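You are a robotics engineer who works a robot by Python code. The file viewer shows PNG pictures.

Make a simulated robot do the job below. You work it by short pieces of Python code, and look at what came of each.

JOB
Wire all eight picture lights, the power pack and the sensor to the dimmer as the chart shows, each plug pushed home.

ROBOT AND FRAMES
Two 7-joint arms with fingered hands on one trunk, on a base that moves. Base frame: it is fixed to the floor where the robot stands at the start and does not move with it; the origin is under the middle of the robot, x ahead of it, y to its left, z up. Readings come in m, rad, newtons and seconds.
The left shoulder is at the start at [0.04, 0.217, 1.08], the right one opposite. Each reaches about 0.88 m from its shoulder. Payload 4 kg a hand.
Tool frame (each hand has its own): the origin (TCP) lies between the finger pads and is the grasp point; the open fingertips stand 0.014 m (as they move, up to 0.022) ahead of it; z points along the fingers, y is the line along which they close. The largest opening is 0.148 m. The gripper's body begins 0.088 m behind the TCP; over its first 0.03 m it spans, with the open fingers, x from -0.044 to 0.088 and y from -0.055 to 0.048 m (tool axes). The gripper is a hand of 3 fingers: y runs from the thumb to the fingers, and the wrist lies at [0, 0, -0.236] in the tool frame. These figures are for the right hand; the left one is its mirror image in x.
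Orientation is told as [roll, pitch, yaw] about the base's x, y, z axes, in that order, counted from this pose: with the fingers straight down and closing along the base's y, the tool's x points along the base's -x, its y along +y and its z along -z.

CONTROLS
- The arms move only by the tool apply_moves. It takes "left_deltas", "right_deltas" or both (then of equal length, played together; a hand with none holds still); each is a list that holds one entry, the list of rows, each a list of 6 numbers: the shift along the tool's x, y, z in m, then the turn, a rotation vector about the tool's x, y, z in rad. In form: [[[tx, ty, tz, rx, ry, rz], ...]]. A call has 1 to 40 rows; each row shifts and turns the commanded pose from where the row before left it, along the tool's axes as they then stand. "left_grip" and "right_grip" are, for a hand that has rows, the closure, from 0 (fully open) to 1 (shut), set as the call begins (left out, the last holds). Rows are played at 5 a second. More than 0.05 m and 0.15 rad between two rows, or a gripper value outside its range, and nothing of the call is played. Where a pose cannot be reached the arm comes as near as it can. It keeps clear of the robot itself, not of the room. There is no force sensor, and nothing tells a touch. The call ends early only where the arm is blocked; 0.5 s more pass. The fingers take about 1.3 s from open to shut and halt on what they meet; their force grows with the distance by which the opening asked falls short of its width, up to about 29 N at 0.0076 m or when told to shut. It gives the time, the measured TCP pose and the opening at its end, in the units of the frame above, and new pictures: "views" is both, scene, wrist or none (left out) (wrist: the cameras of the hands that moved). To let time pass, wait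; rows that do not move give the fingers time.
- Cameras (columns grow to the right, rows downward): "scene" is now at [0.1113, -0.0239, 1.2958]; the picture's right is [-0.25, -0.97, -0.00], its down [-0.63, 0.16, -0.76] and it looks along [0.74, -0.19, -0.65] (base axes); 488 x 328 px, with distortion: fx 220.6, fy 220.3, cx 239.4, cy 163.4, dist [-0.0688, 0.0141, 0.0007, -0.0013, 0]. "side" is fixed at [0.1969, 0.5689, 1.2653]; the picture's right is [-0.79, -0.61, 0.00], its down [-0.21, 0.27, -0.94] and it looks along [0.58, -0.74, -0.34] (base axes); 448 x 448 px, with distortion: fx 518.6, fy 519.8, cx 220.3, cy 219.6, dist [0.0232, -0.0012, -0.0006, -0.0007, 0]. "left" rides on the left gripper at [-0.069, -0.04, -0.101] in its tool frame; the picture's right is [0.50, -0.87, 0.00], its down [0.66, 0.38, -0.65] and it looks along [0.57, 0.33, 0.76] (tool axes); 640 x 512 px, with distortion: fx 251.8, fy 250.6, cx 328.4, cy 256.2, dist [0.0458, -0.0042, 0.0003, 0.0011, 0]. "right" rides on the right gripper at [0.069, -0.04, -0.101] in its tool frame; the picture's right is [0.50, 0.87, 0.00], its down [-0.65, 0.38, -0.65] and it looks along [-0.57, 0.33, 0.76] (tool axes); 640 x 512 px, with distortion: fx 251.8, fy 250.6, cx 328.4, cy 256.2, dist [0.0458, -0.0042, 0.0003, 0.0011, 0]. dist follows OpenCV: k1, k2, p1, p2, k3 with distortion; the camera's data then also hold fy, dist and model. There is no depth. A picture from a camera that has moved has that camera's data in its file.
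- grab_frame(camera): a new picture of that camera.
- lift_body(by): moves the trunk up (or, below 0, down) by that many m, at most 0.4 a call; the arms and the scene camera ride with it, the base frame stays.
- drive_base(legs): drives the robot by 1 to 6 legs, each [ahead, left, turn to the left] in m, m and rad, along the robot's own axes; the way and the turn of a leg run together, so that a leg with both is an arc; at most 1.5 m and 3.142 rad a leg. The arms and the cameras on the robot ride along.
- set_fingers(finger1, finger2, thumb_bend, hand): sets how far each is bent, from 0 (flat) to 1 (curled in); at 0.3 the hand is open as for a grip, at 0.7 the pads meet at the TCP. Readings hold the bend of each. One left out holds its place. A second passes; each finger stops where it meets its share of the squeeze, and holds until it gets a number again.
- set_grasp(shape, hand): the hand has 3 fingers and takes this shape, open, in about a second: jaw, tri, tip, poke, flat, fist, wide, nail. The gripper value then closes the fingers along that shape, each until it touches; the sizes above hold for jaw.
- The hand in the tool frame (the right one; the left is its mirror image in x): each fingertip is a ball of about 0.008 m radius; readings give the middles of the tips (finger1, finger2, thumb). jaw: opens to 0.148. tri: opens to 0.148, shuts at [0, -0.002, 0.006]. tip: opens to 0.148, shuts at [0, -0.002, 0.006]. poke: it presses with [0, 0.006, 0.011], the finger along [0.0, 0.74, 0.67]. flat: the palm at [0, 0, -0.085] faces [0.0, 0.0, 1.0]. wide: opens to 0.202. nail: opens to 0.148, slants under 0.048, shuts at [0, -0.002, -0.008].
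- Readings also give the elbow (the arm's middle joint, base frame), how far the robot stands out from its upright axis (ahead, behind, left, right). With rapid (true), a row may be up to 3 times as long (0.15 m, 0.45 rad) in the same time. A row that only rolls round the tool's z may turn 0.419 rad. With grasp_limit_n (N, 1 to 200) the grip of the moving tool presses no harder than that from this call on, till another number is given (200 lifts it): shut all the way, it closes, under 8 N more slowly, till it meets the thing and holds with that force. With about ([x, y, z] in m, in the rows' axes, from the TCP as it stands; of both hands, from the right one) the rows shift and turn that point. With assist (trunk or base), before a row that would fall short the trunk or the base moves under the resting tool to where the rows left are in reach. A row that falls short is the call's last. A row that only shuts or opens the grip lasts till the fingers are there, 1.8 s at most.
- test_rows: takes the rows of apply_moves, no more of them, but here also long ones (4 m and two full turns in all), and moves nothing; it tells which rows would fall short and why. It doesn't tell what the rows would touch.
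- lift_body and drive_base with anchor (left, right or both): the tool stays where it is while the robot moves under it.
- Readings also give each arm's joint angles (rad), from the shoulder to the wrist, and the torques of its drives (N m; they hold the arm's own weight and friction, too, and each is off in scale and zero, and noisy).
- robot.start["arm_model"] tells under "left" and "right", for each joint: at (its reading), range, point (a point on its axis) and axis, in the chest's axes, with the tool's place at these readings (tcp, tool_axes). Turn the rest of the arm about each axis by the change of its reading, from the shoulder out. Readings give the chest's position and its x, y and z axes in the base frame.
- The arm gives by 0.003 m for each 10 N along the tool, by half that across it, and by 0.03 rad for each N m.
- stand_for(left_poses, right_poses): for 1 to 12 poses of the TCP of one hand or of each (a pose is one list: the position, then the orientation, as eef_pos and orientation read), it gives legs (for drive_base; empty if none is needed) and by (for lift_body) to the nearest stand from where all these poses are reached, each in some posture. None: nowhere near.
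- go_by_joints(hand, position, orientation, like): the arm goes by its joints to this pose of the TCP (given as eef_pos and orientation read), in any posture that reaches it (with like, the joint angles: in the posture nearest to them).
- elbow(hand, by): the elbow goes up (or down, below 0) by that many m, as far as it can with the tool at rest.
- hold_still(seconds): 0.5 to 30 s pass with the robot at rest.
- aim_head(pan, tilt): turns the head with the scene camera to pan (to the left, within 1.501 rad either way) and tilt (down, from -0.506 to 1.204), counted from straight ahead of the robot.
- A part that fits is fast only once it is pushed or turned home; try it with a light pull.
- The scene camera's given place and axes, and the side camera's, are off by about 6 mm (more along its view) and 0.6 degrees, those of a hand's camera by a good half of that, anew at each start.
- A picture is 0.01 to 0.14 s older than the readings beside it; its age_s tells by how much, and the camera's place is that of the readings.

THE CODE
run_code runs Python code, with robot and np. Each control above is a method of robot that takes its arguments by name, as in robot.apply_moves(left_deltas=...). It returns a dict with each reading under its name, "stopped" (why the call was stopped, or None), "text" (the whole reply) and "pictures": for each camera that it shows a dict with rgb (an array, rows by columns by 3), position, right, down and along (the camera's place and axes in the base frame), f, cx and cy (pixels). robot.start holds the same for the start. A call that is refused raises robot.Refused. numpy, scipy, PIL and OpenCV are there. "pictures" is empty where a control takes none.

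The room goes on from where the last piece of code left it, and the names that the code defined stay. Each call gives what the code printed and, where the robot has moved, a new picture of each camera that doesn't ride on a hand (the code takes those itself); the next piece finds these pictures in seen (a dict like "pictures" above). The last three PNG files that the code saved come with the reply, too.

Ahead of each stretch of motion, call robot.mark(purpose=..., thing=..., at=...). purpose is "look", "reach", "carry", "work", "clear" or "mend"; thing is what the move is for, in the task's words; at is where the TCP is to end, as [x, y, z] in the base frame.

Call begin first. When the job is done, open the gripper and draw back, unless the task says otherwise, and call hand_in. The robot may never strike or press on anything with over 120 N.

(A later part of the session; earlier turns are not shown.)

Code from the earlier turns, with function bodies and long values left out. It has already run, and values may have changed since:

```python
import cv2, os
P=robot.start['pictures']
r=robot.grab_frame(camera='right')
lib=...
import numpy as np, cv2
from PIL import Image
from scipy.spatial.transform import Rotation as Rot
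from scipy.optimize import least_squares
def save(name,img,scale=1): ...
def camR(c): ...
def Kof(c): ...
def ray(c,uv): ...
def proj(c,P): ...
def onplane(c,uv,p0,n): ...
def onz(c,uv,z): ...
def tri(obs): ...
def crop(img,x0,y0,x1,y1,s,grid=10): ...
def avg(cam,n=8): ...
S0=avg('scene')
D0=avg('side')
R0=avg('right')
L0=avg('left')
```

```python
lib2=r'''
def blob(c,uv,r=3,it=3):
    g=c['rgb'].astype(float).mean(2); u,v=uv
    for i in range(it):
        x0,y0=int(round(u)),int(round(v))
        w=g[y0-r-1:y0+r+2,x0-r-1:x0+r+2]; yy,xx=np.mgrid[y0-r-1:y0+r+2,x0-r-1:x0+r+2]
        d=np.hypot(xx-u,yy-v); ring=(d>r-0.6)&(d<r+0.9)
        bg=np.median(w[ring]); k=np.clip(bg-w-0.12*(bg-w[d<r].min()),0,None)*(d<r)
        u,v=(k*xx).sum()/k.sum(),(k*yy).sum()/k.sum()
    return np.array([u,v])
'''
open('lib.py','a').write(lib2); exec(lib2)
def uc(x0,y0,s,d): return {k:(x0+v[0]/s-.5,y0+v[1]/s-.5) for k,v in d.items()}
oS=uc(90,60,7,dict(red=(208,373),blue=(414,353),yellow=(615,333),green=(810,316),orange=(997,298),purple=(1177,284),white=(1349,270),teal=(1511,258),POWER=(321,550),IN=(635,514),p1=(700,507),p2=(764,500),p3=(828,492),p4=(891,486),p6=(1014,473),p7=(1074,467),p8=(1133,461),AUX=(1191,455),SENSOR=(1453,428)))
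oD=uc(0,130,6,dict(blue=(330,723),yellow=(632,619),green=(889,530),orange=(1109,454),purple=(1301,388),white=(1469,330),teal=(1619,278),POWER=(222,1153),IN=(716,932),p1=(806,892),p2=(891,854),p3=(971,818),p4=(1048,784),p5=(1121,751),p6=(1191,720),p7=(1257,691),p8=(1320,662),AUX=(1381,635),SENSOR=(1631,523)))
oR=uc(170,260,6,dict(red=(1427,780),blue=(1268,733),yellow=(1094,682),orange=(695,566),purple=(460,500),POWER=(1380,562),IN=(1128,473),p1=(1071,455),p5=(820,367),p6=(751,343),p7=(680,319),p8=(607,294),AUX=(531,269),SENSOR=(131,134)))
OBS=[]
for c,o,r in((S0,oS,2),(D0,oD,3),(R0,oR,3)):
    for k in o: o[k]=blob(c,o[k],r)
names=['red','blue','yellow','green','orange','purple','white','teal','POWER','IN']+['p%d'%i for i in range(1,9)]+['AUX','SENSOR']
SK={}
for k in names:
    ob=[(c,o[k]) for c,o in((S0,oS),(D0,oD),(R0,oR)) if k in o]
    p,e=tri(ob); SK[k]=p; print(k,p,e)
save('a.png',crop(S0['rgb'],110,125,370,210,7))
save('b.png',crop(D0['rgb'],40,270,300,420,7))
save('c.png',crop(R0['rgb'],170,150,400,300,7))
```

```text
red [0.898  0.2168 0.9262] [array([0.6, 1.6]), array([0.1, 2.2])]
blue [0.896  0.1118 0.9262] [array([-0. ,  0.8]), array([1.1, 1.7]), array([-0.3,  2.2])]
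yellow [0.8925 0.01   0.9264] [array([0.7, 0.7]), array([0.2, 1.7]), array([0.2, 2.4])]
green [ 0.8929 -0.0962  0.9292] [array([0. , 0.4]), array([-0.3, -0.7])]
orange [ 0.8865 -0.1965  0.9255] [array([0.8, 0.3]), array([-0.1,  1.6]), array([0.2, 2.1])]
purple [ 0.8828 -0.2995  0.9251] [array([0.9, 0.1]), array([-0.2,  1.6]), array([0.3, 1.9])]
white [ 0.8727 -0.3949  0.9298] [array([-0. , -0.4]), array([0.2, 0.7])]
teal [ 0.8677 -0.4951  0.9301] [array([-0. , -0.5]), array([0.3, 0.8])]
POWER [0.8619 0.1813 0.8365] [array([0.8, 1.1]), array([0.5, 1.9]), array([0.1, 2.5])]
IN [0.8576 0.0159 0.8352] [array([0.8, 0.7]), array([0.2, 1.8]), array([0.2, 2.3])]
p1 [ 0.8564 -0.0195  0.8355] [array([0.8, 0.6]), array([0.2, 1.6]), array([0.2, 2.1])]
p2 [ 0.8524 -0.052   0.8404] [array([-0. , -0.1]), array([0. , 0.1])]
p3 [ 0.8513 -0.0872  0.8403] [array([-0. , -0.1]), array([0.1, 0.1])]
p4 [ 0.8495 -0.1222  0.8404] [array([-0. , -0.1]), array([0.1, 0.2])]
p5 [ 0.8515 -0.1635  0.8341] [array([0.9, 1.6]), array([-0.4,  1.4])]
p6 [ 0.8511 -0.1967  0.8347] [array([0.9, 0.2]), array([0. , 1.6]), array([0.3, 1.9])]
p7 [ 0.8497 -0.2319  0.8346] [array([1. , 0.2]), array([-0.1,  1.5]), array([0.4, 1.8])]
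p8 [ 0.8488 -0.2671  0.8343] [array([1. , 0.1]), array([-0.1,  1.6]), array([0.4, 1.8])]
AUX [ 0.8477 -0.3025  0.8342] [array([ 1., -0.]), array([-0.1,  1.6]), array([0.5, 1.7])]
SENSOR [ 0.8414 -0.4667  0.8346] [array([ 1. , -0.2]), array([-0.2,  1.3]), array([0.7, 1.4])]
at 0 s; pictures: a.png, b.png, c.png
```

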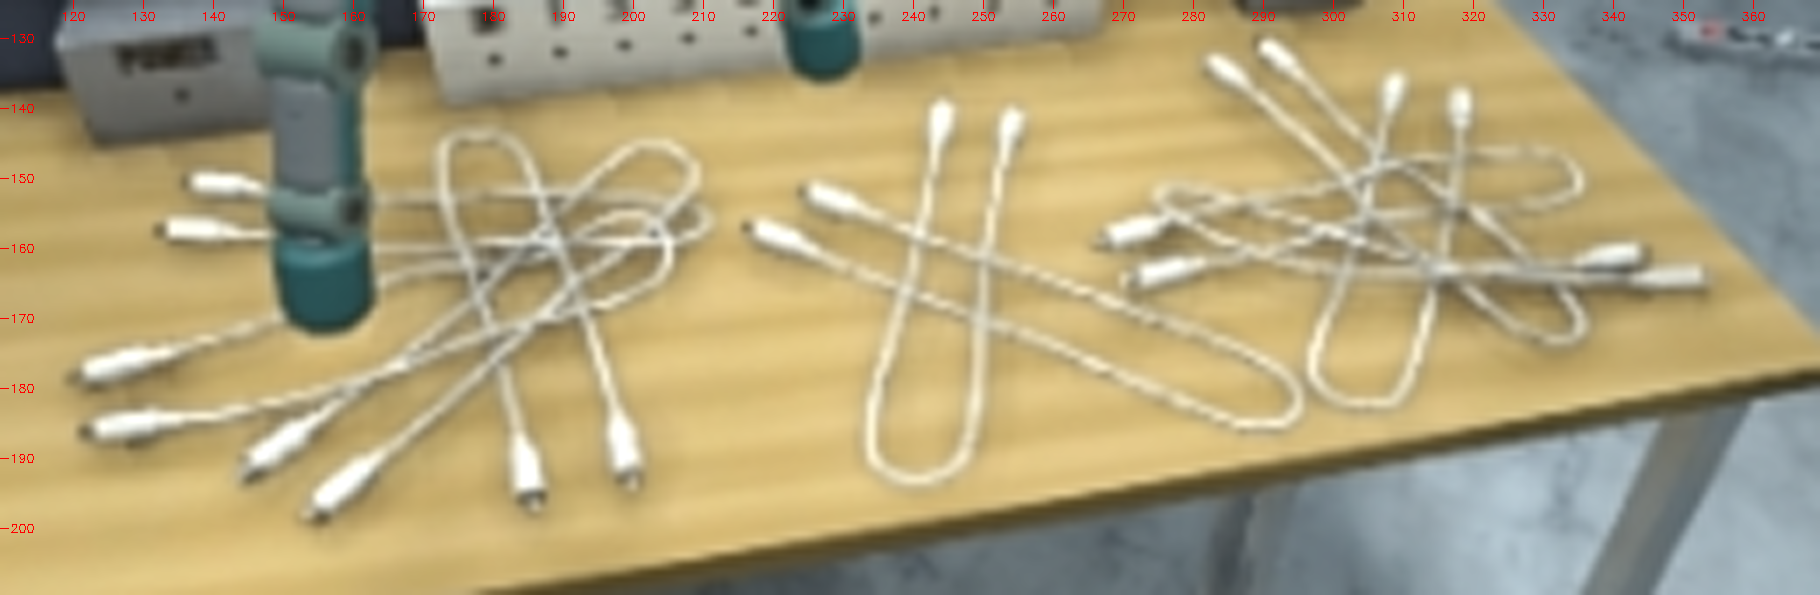

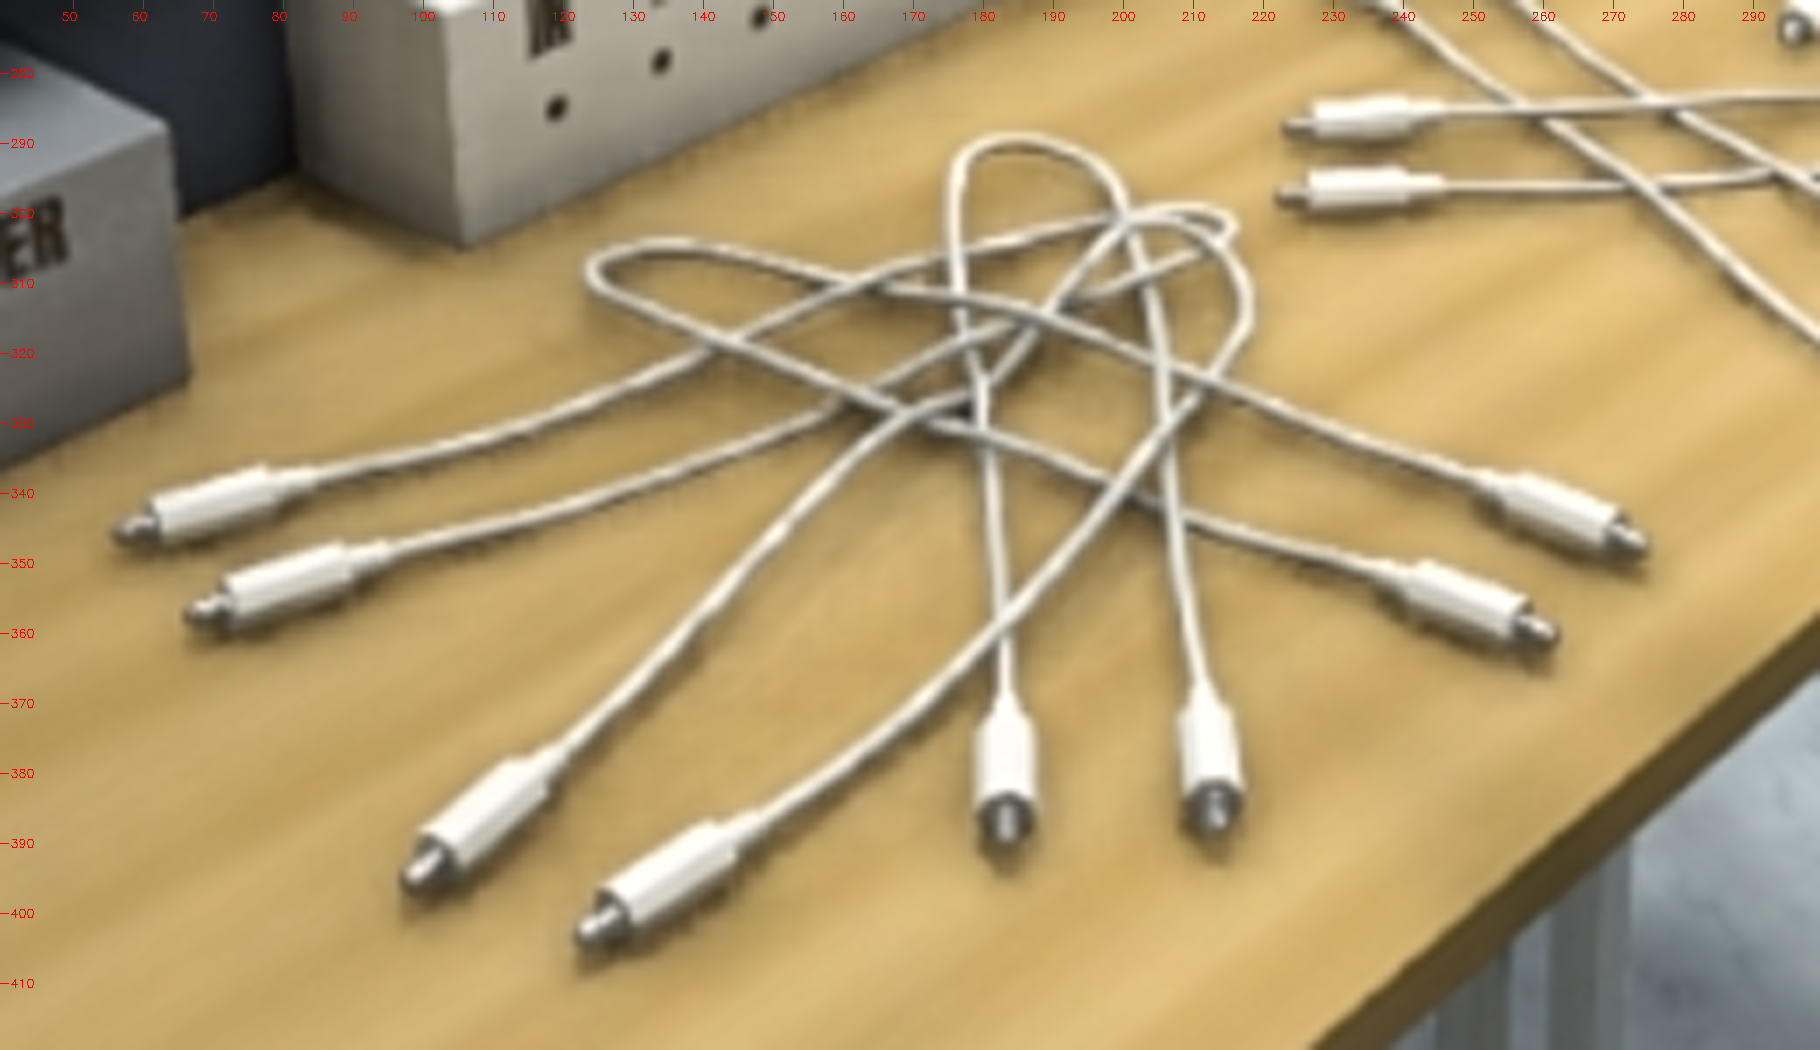

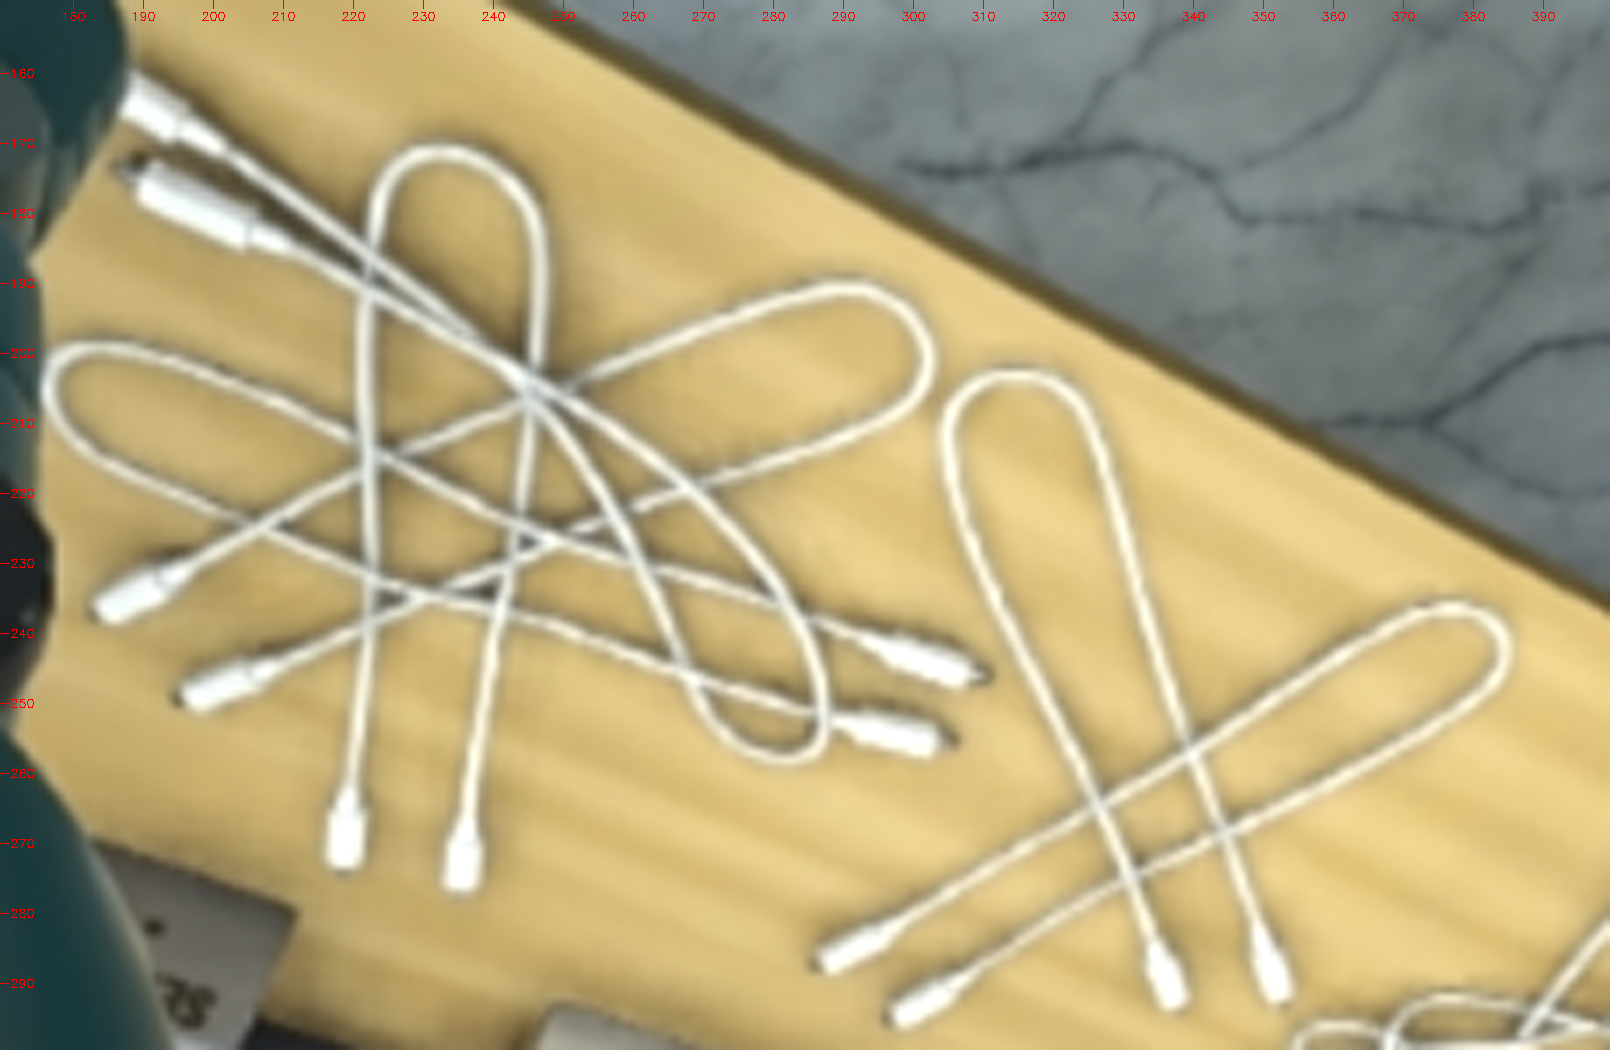

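```python
lib3=r'''
def adj(c,p):
    c=dict(c); R=Rot.from_rotvec(p[3:6]).as_matrix()@camR(c)
    c['position']=np.array(c['position'])+p[:3]; c['right'],c['down'],c['along']=R[:,0],R[:,1],R[:,2]; return c
def topview(c,z,x0,x1,y0,y1,res=0.0006,grid=0.05):
    xs=np.arange(x1,x0,-res); ys=np.arange(y1,y0,-res)
    X,Y=np.meshgrid(xs,ys,indexing='ij'); Pp=np.stack([X,Y,np.full_like(X,z)],-1).reshape(-1,3)
    uv=proj(c,Pp); bad=((Pp-c['position'])@c['along'])/np.linalg.norm(Pp-c['position'],axis=1)<0.45; uv[bad]=-10
    uv=uv.reshape(len(xs),len(ys),2).astype(np.float32)
    o=cv2.remap(c['rgb'],uv[...,0],uv[...,1],cv2.INTER_CUBIC)
    if grid:
        for x in np.arange(np.ceil(x0/grid)*grid,x1,grid):
            r=int(round((x1-x)/res)); cv2.line(o,(0,r),(10,r),(255,0,0),1); cv2.putText(o,'%.2f'%x,(12,r+4),0,.45,(255,0,0),1)
            for y in np.arange(np.ceil(y0/grid)*grid,y1,grid): cv2.circle(o,(int(round((y1-y)/res)),r),1,(255,0,0),-1)
        for y in np.arange(np.ceil(y0/grid)*grid,y1,grid):
            q=int(round((y1-y)/res)); cv2.line(o,(q,0),(q,10),(255,0,0),1); cv2.putText(o,'%.2f'%y,(q-18,24),0,.45,(255,0,0),1)
    return o
'''
open('lib.py','a').write(lib3); exec(lib3)
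lights=names[:8]; ports=names[9:19]
def model(q):
    x,y,z,th,pitch,lp,lx,ly,lz,px,py,sx,sy=q
    Rz=Rot.from_euler('z',th).as_matrix(); o=np.array([x,y,z]); M={}
    for i,k in enumerate(ports): M[k]=o+Rz@[0,(4.5-i)*pitch,0]
    for i,k in enumerate(lights): M[k]=o+Rz@[lx,ly+(3.5-i)*lp,lz]
    M['POWER']=o+Rz@[px,py,0]; M['SENSOR']=o+Rz@[sx,sy,0]
    return M
q0=np.array([.852,-.143,.836,-.04,.035,.1,.035,0,.09,0,.32,0,-.32])
# plug fronts (body front centre) as extra points
def res(v):
    M=model(v[:13]); r=[]
    for j,(c,o,sp,sr) in enumerate(((S0,oS,.006,.0105),(D0,oD,.006,.0105),(R0,oR,.0035,.006))):
        p=v[13+6*j:19+6*j]; cc=adj(c,p)
        for k in o: r+=list((proj(cc,M[k])-o[k])/.15)
        r+=list(p[:3]/sp*1.5)+list(p[3:]/sr*1.5)
    return np.array(r)
f=least_squares(res,np.r_[q0,np.zeros(18)]); print(f.cost,len(f.fun)); print(f.x[:13]); print(f.x[13:].reshape(3,6))
print(np.sqrt(np.diag(np.linalg.inv(f.jac.T@f.jac)))[:13])
Q0=f.x[:13]; SK=model(Q0)
S0a,D0a,R0a=[adj(c,f.x[13+6*j:19+6*j]) for j,c in enumerate((S0,D0,R0))]
print('table corner',tri([(D0a,(1285/3-.5,747/3-.5)),(S0a,(1118/3-.5,533/3-.5)),(R0a,(240/1.5-.5,157/1.5-.5))]))
print('dimmer foot', tri([(D0a,(640/6-.5,130+1052/6-.5)),(S0a,(90+582/7-.5,60+560/7-.5)),(R0a,(170+1170/6-.5,260+443/6-.5))]))
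print('dimmer top', tri([(D0a,(622/6-.5,130+853/6-.5)),(S0a,(90+561/7-.5,60+462/7-.5)),(R0a,(170+1188/6-.5,260+567/6-.5))]))
print('dimmer top back', tri([(D0a,(482/6-.5,130+792/6-.5)),(S0a,(90+565/7-.5,60+400/7-.5)),(R0a,(170+1115/6-.5,260+622/6-.5))]))
print('purple top R', tri([(D0a,(1378/6-.5,130+127/6-.5)),(S0a,(90+1271/7-.5,60+118/7-.5)),(R0a,(170+268/6-.5,260+725/6-.5))]))
print('purple bottom L', tri([(D0a,(1220/6-.5,130+460/6-.5)),(S0a,(90+1095/7-.5,60+316/7-.5)),(R0a,(170+577/6-.5,260+494/6-.5))]))
```

```text
88.26238917078763 122
[ 0.8592 -0.1474  0.8287 -0.028   0.0357  0.1041  0.0361 -0.0004  0.0915 -0.0001  0.3273 -0.0001 -0.3272]
[[-0.0028  0.0017 -0.0019 -0.0142  0.0026 -0.0005]
 [-0.0031 -0.0015 -0.0037 -0.0008  0.0036  0.0071]
 [ 0.002  -0.0001  0.0019 -0.0014 -0.0008 -0.0061]]
[0.004  0.0025 0.0035 0.0031 0.0002 0.0005 0.0005 0.0002 0.0005 0.0004 0.0016 0.0004 0.0017]
table corner (array([ 0.5005, -0.5935,  0.7957]), [array([-0.2,  0.3]), array([ 0.2, -0.4]), array([ 0.5, -0.4])])
dimmer foot (array([0.8662, 0.0449, 0.8009]), [array([-0.6,  0.1]), array([0.6, 0.2]), array([0.4, 0.4])])
dimmer top (array([0.8655, 0.0459, 0.8673]), [array([-0.4, -0. ]), array([ 0.3, -0.3]), array([ 0.3, -0.4])])
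dimmer top back (array([0.931 , 0.0443, 0.8683]), [array([ 0. , -0.4]), array([-0.1,  0.1]), array([-0.1, -0.2])])
purple top R (array([ 0.8892, -0.3487,  1.0138]), [array([ 0.1, -0.7]), array([-0.4, -0.3]), array([ 0.1, -1.4])])
purple bottom L (array([ 0.8922, -0.2574,  0.9041]), [array([-0.3,  0. ]), array([0.3, 0.2]), array([0.2, 0.4])])
at 0 s; pictures: none, as the robot has not moved
```

```python
ZT=0.797
save('a.png',topview(R0a,ZT+.005,.48,.9,-.62,.35,.00055))
save('b.png',topview(D0a,ZT+.005,.48,.9,-.62,.35,.00055))
save('c.png',topview(S0a,ZT+.005,.48,.9,-.62,.35,.00055))
```

```text
at 0 s; pictures: a.png, b.png, c.png
```

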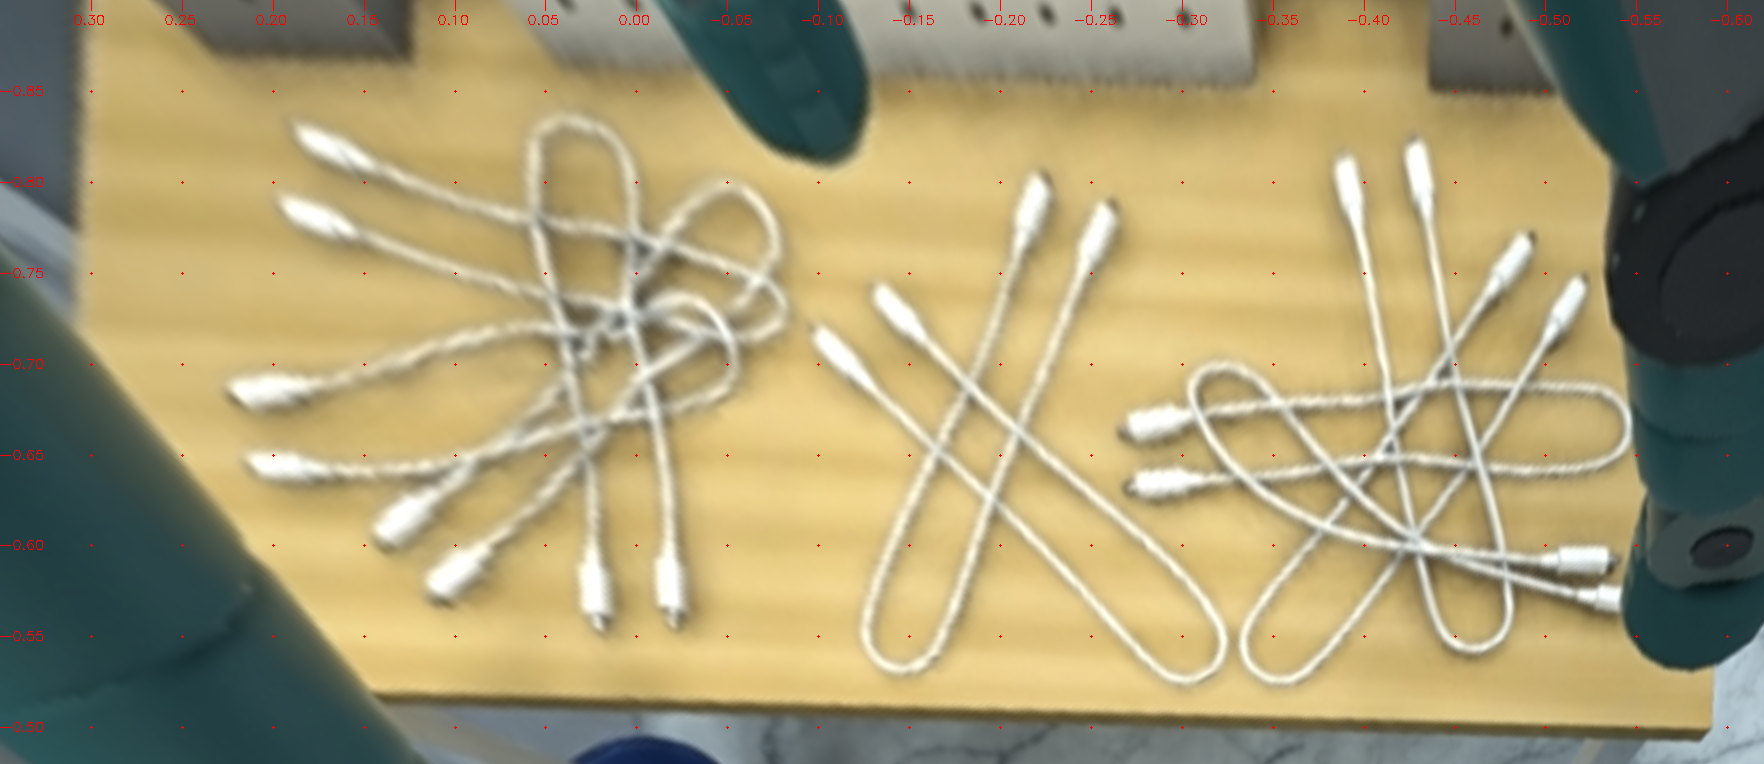

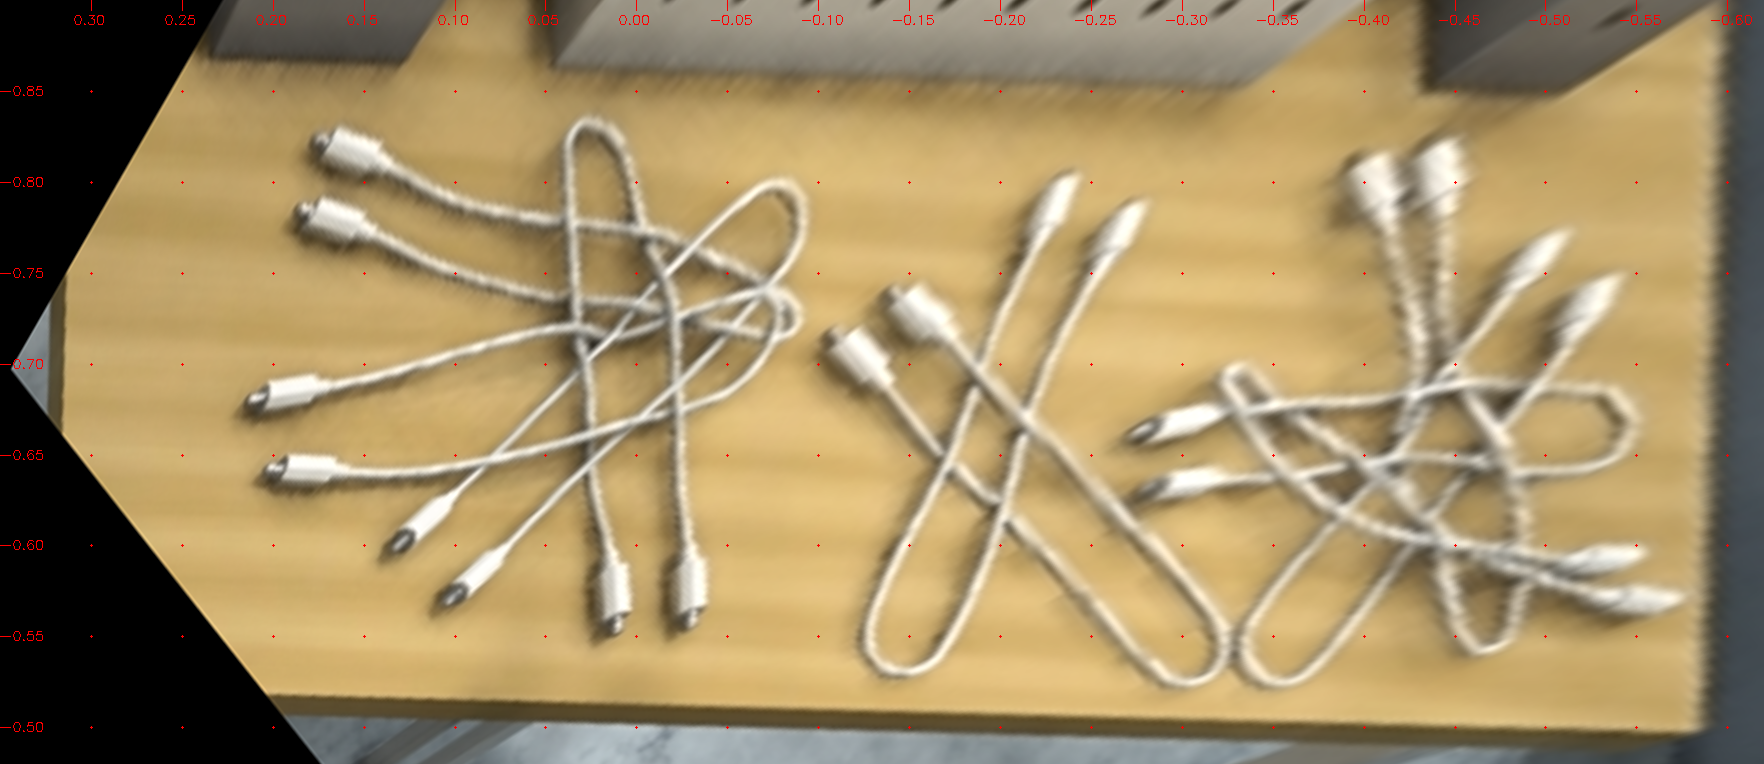

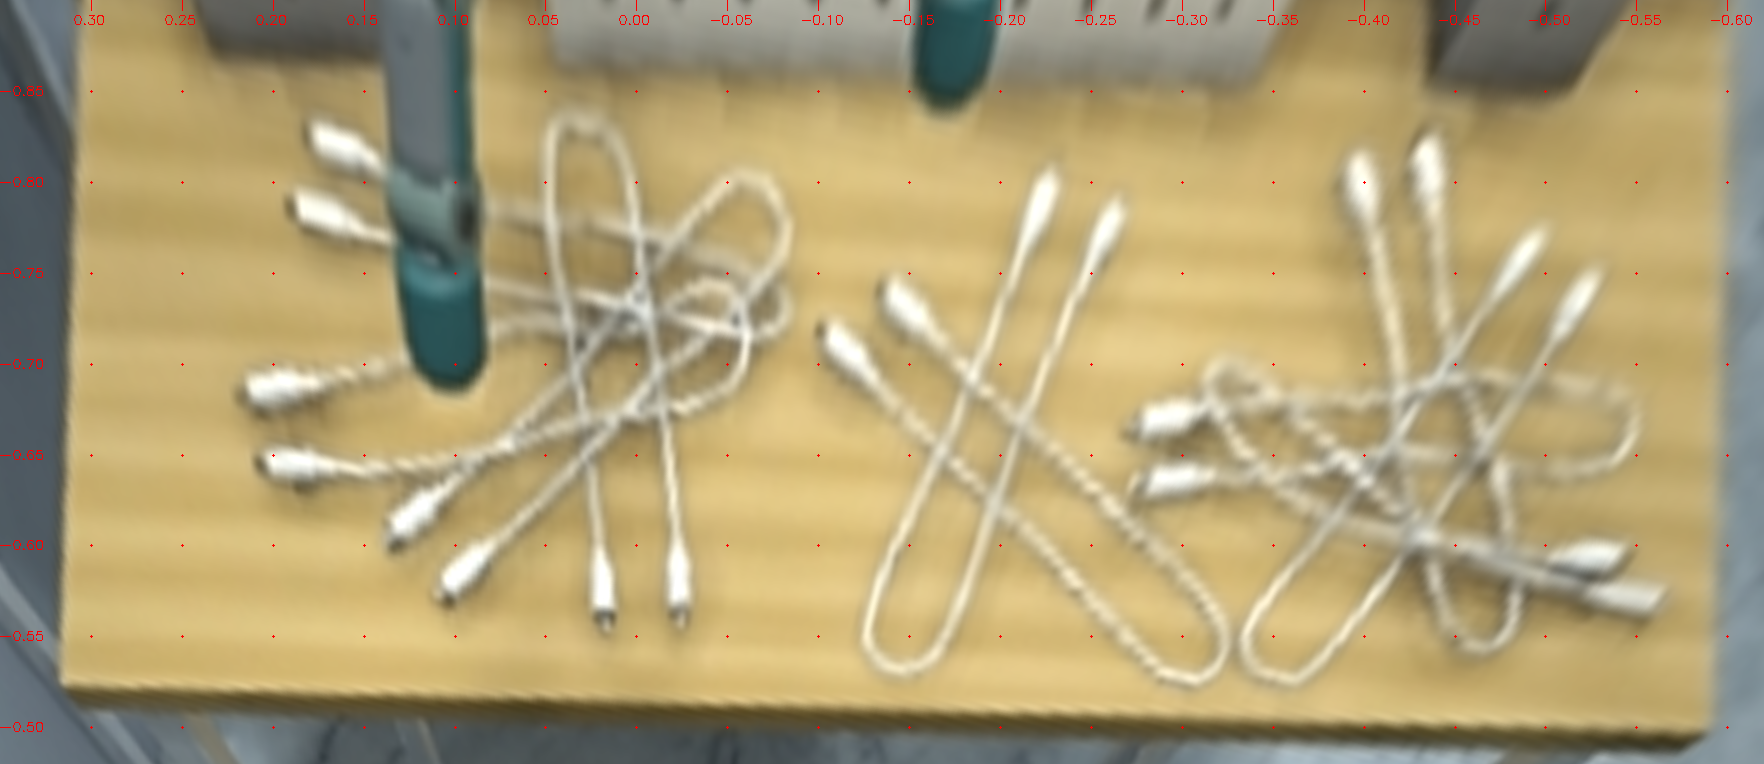

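```python
save('a.png',np.hstack([crop(L0['rgb'],0,0,320,300,3,20),crop(D0['rgb'],250,90,430,240,6,20)]))
save('b.png',crop(L0['rgb'],50,0,310,90,7))
save('c.png',crop(D0['rgb'],255,215,410,295,11))
```

```text
at 0 s; pictures: b.png, c.png
```

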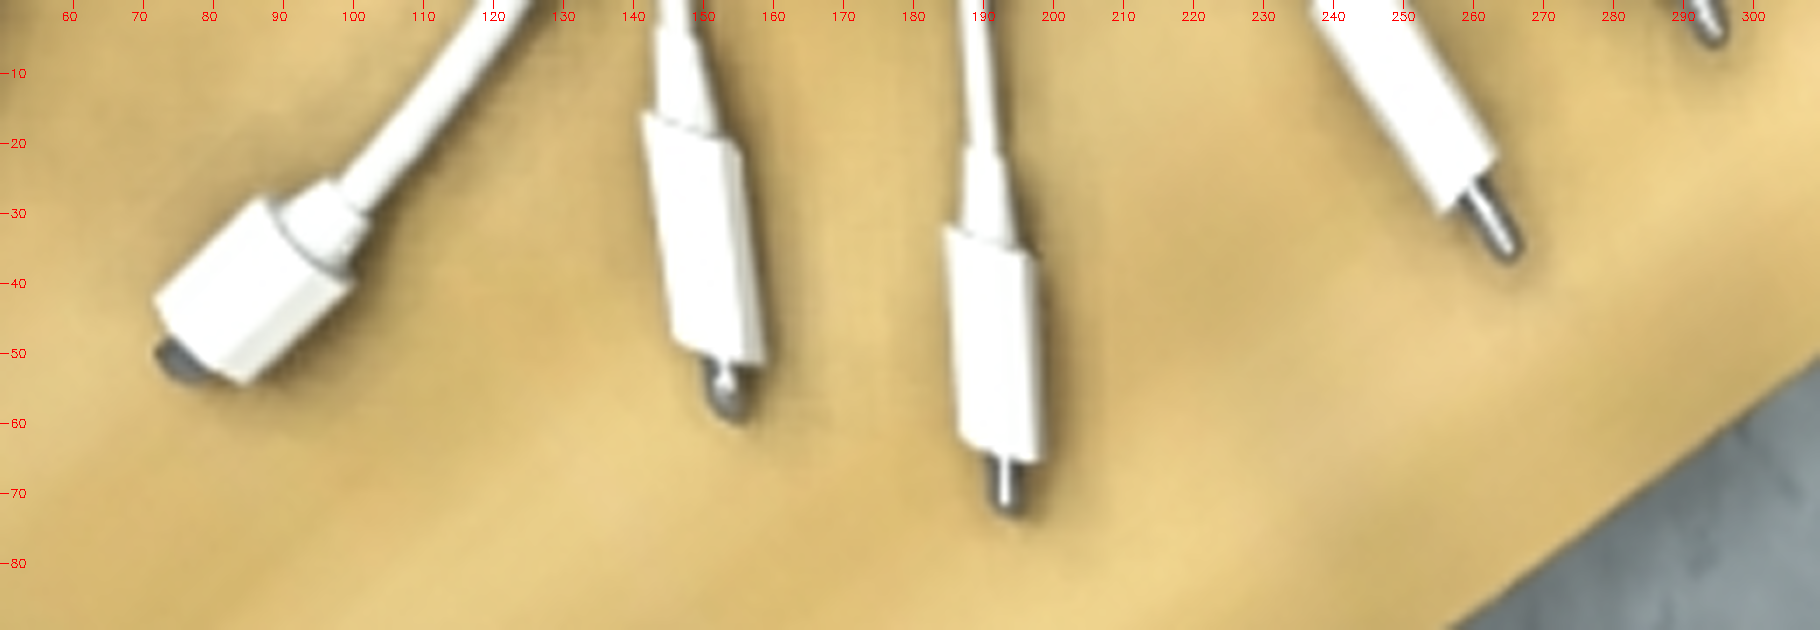

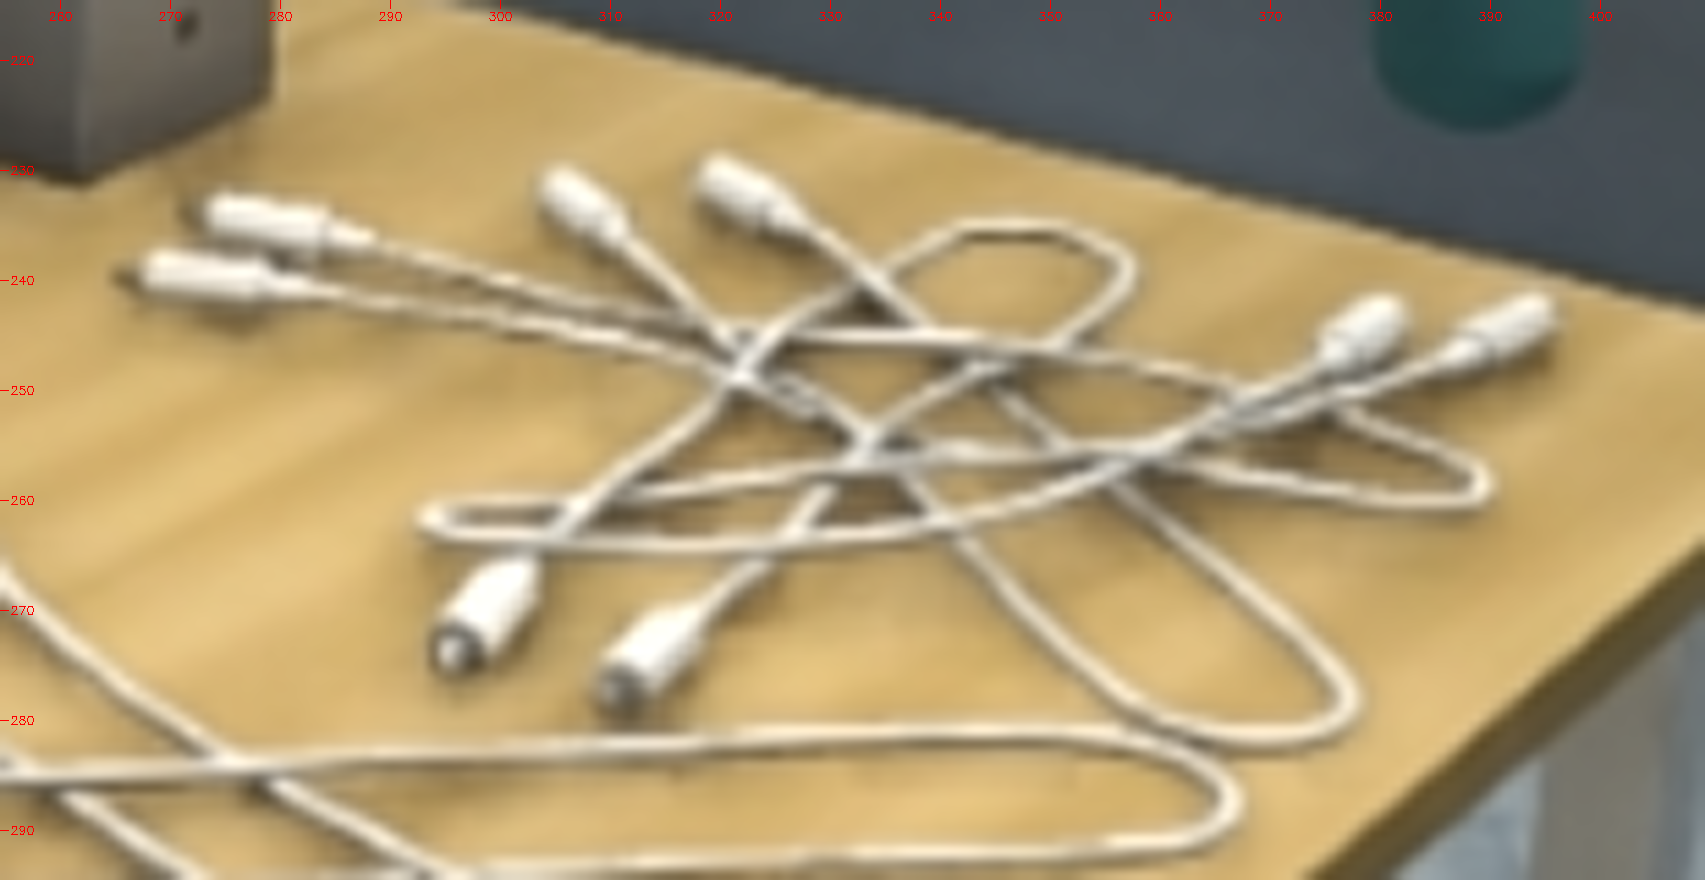

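View /workdir/runs/start0/a.png

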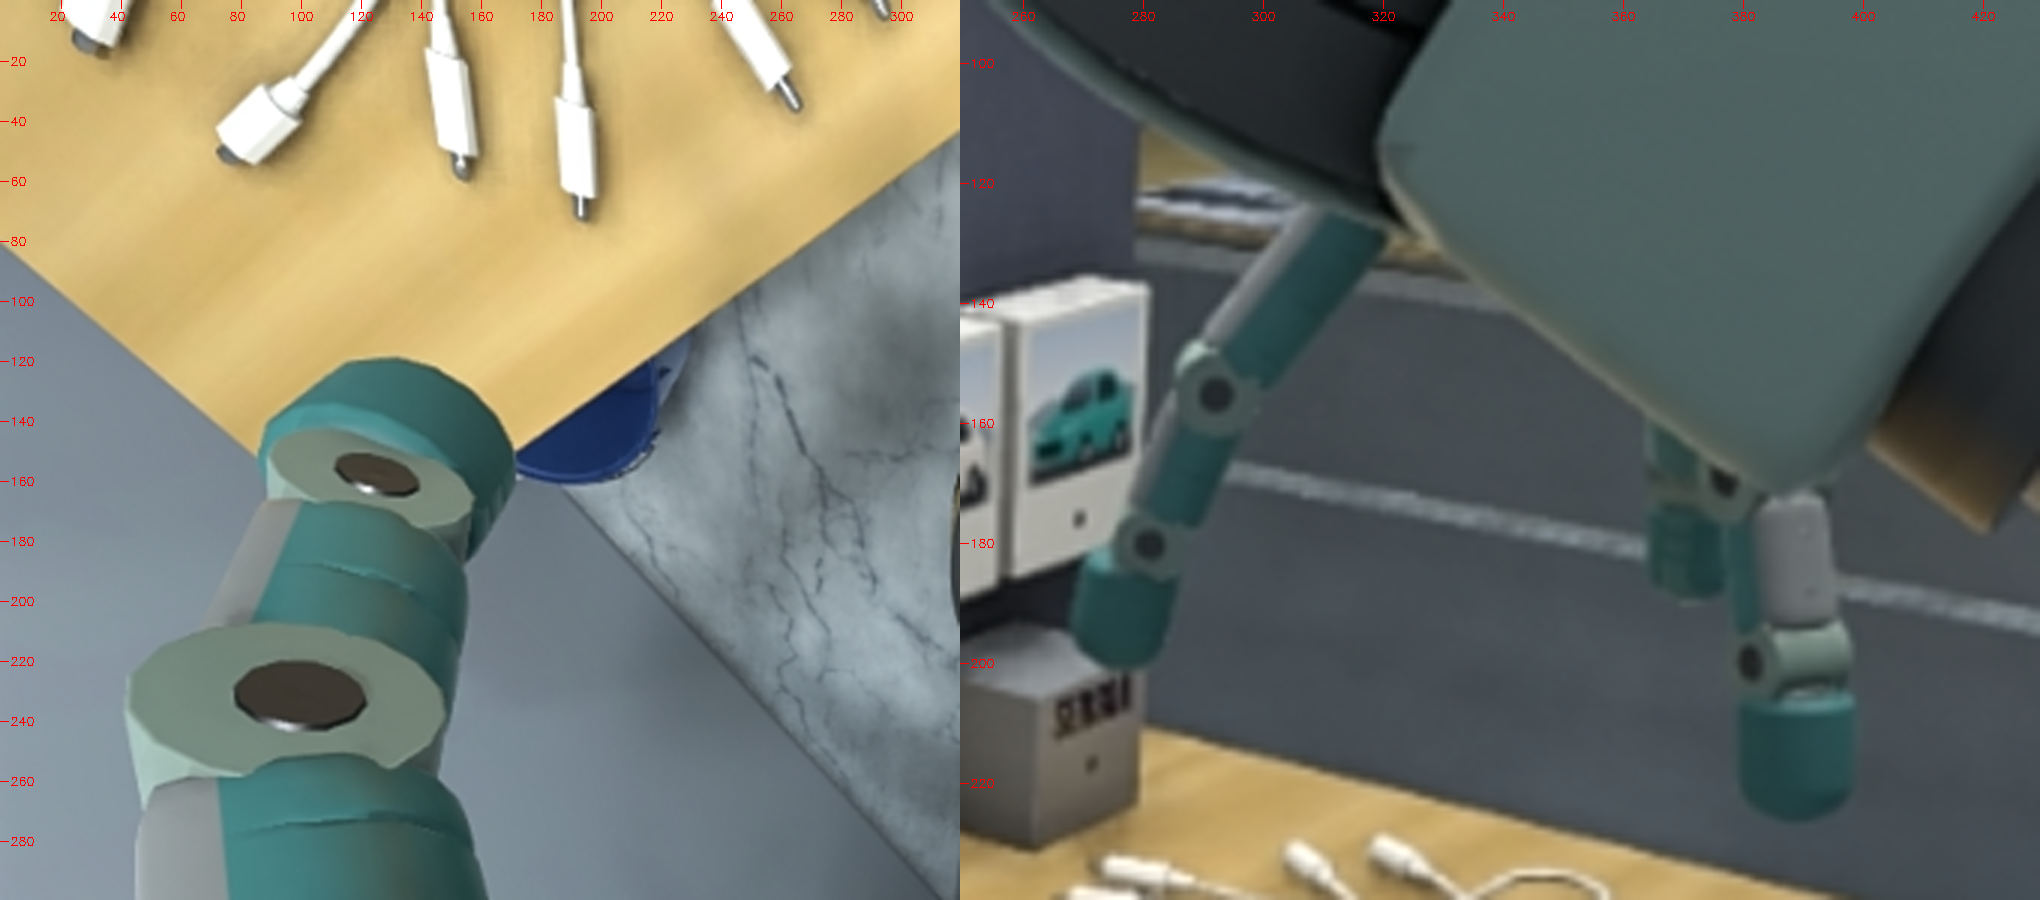

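```python
save('a.png',topview(L0,ZT+.0065,.54,.72,-0.05,.24,.00017,0.02))
save('b.png',crop(D0['rgb'],250,90,430,240,6,20))
```

```text
at 0 s; pictures: a.png, b.png
```

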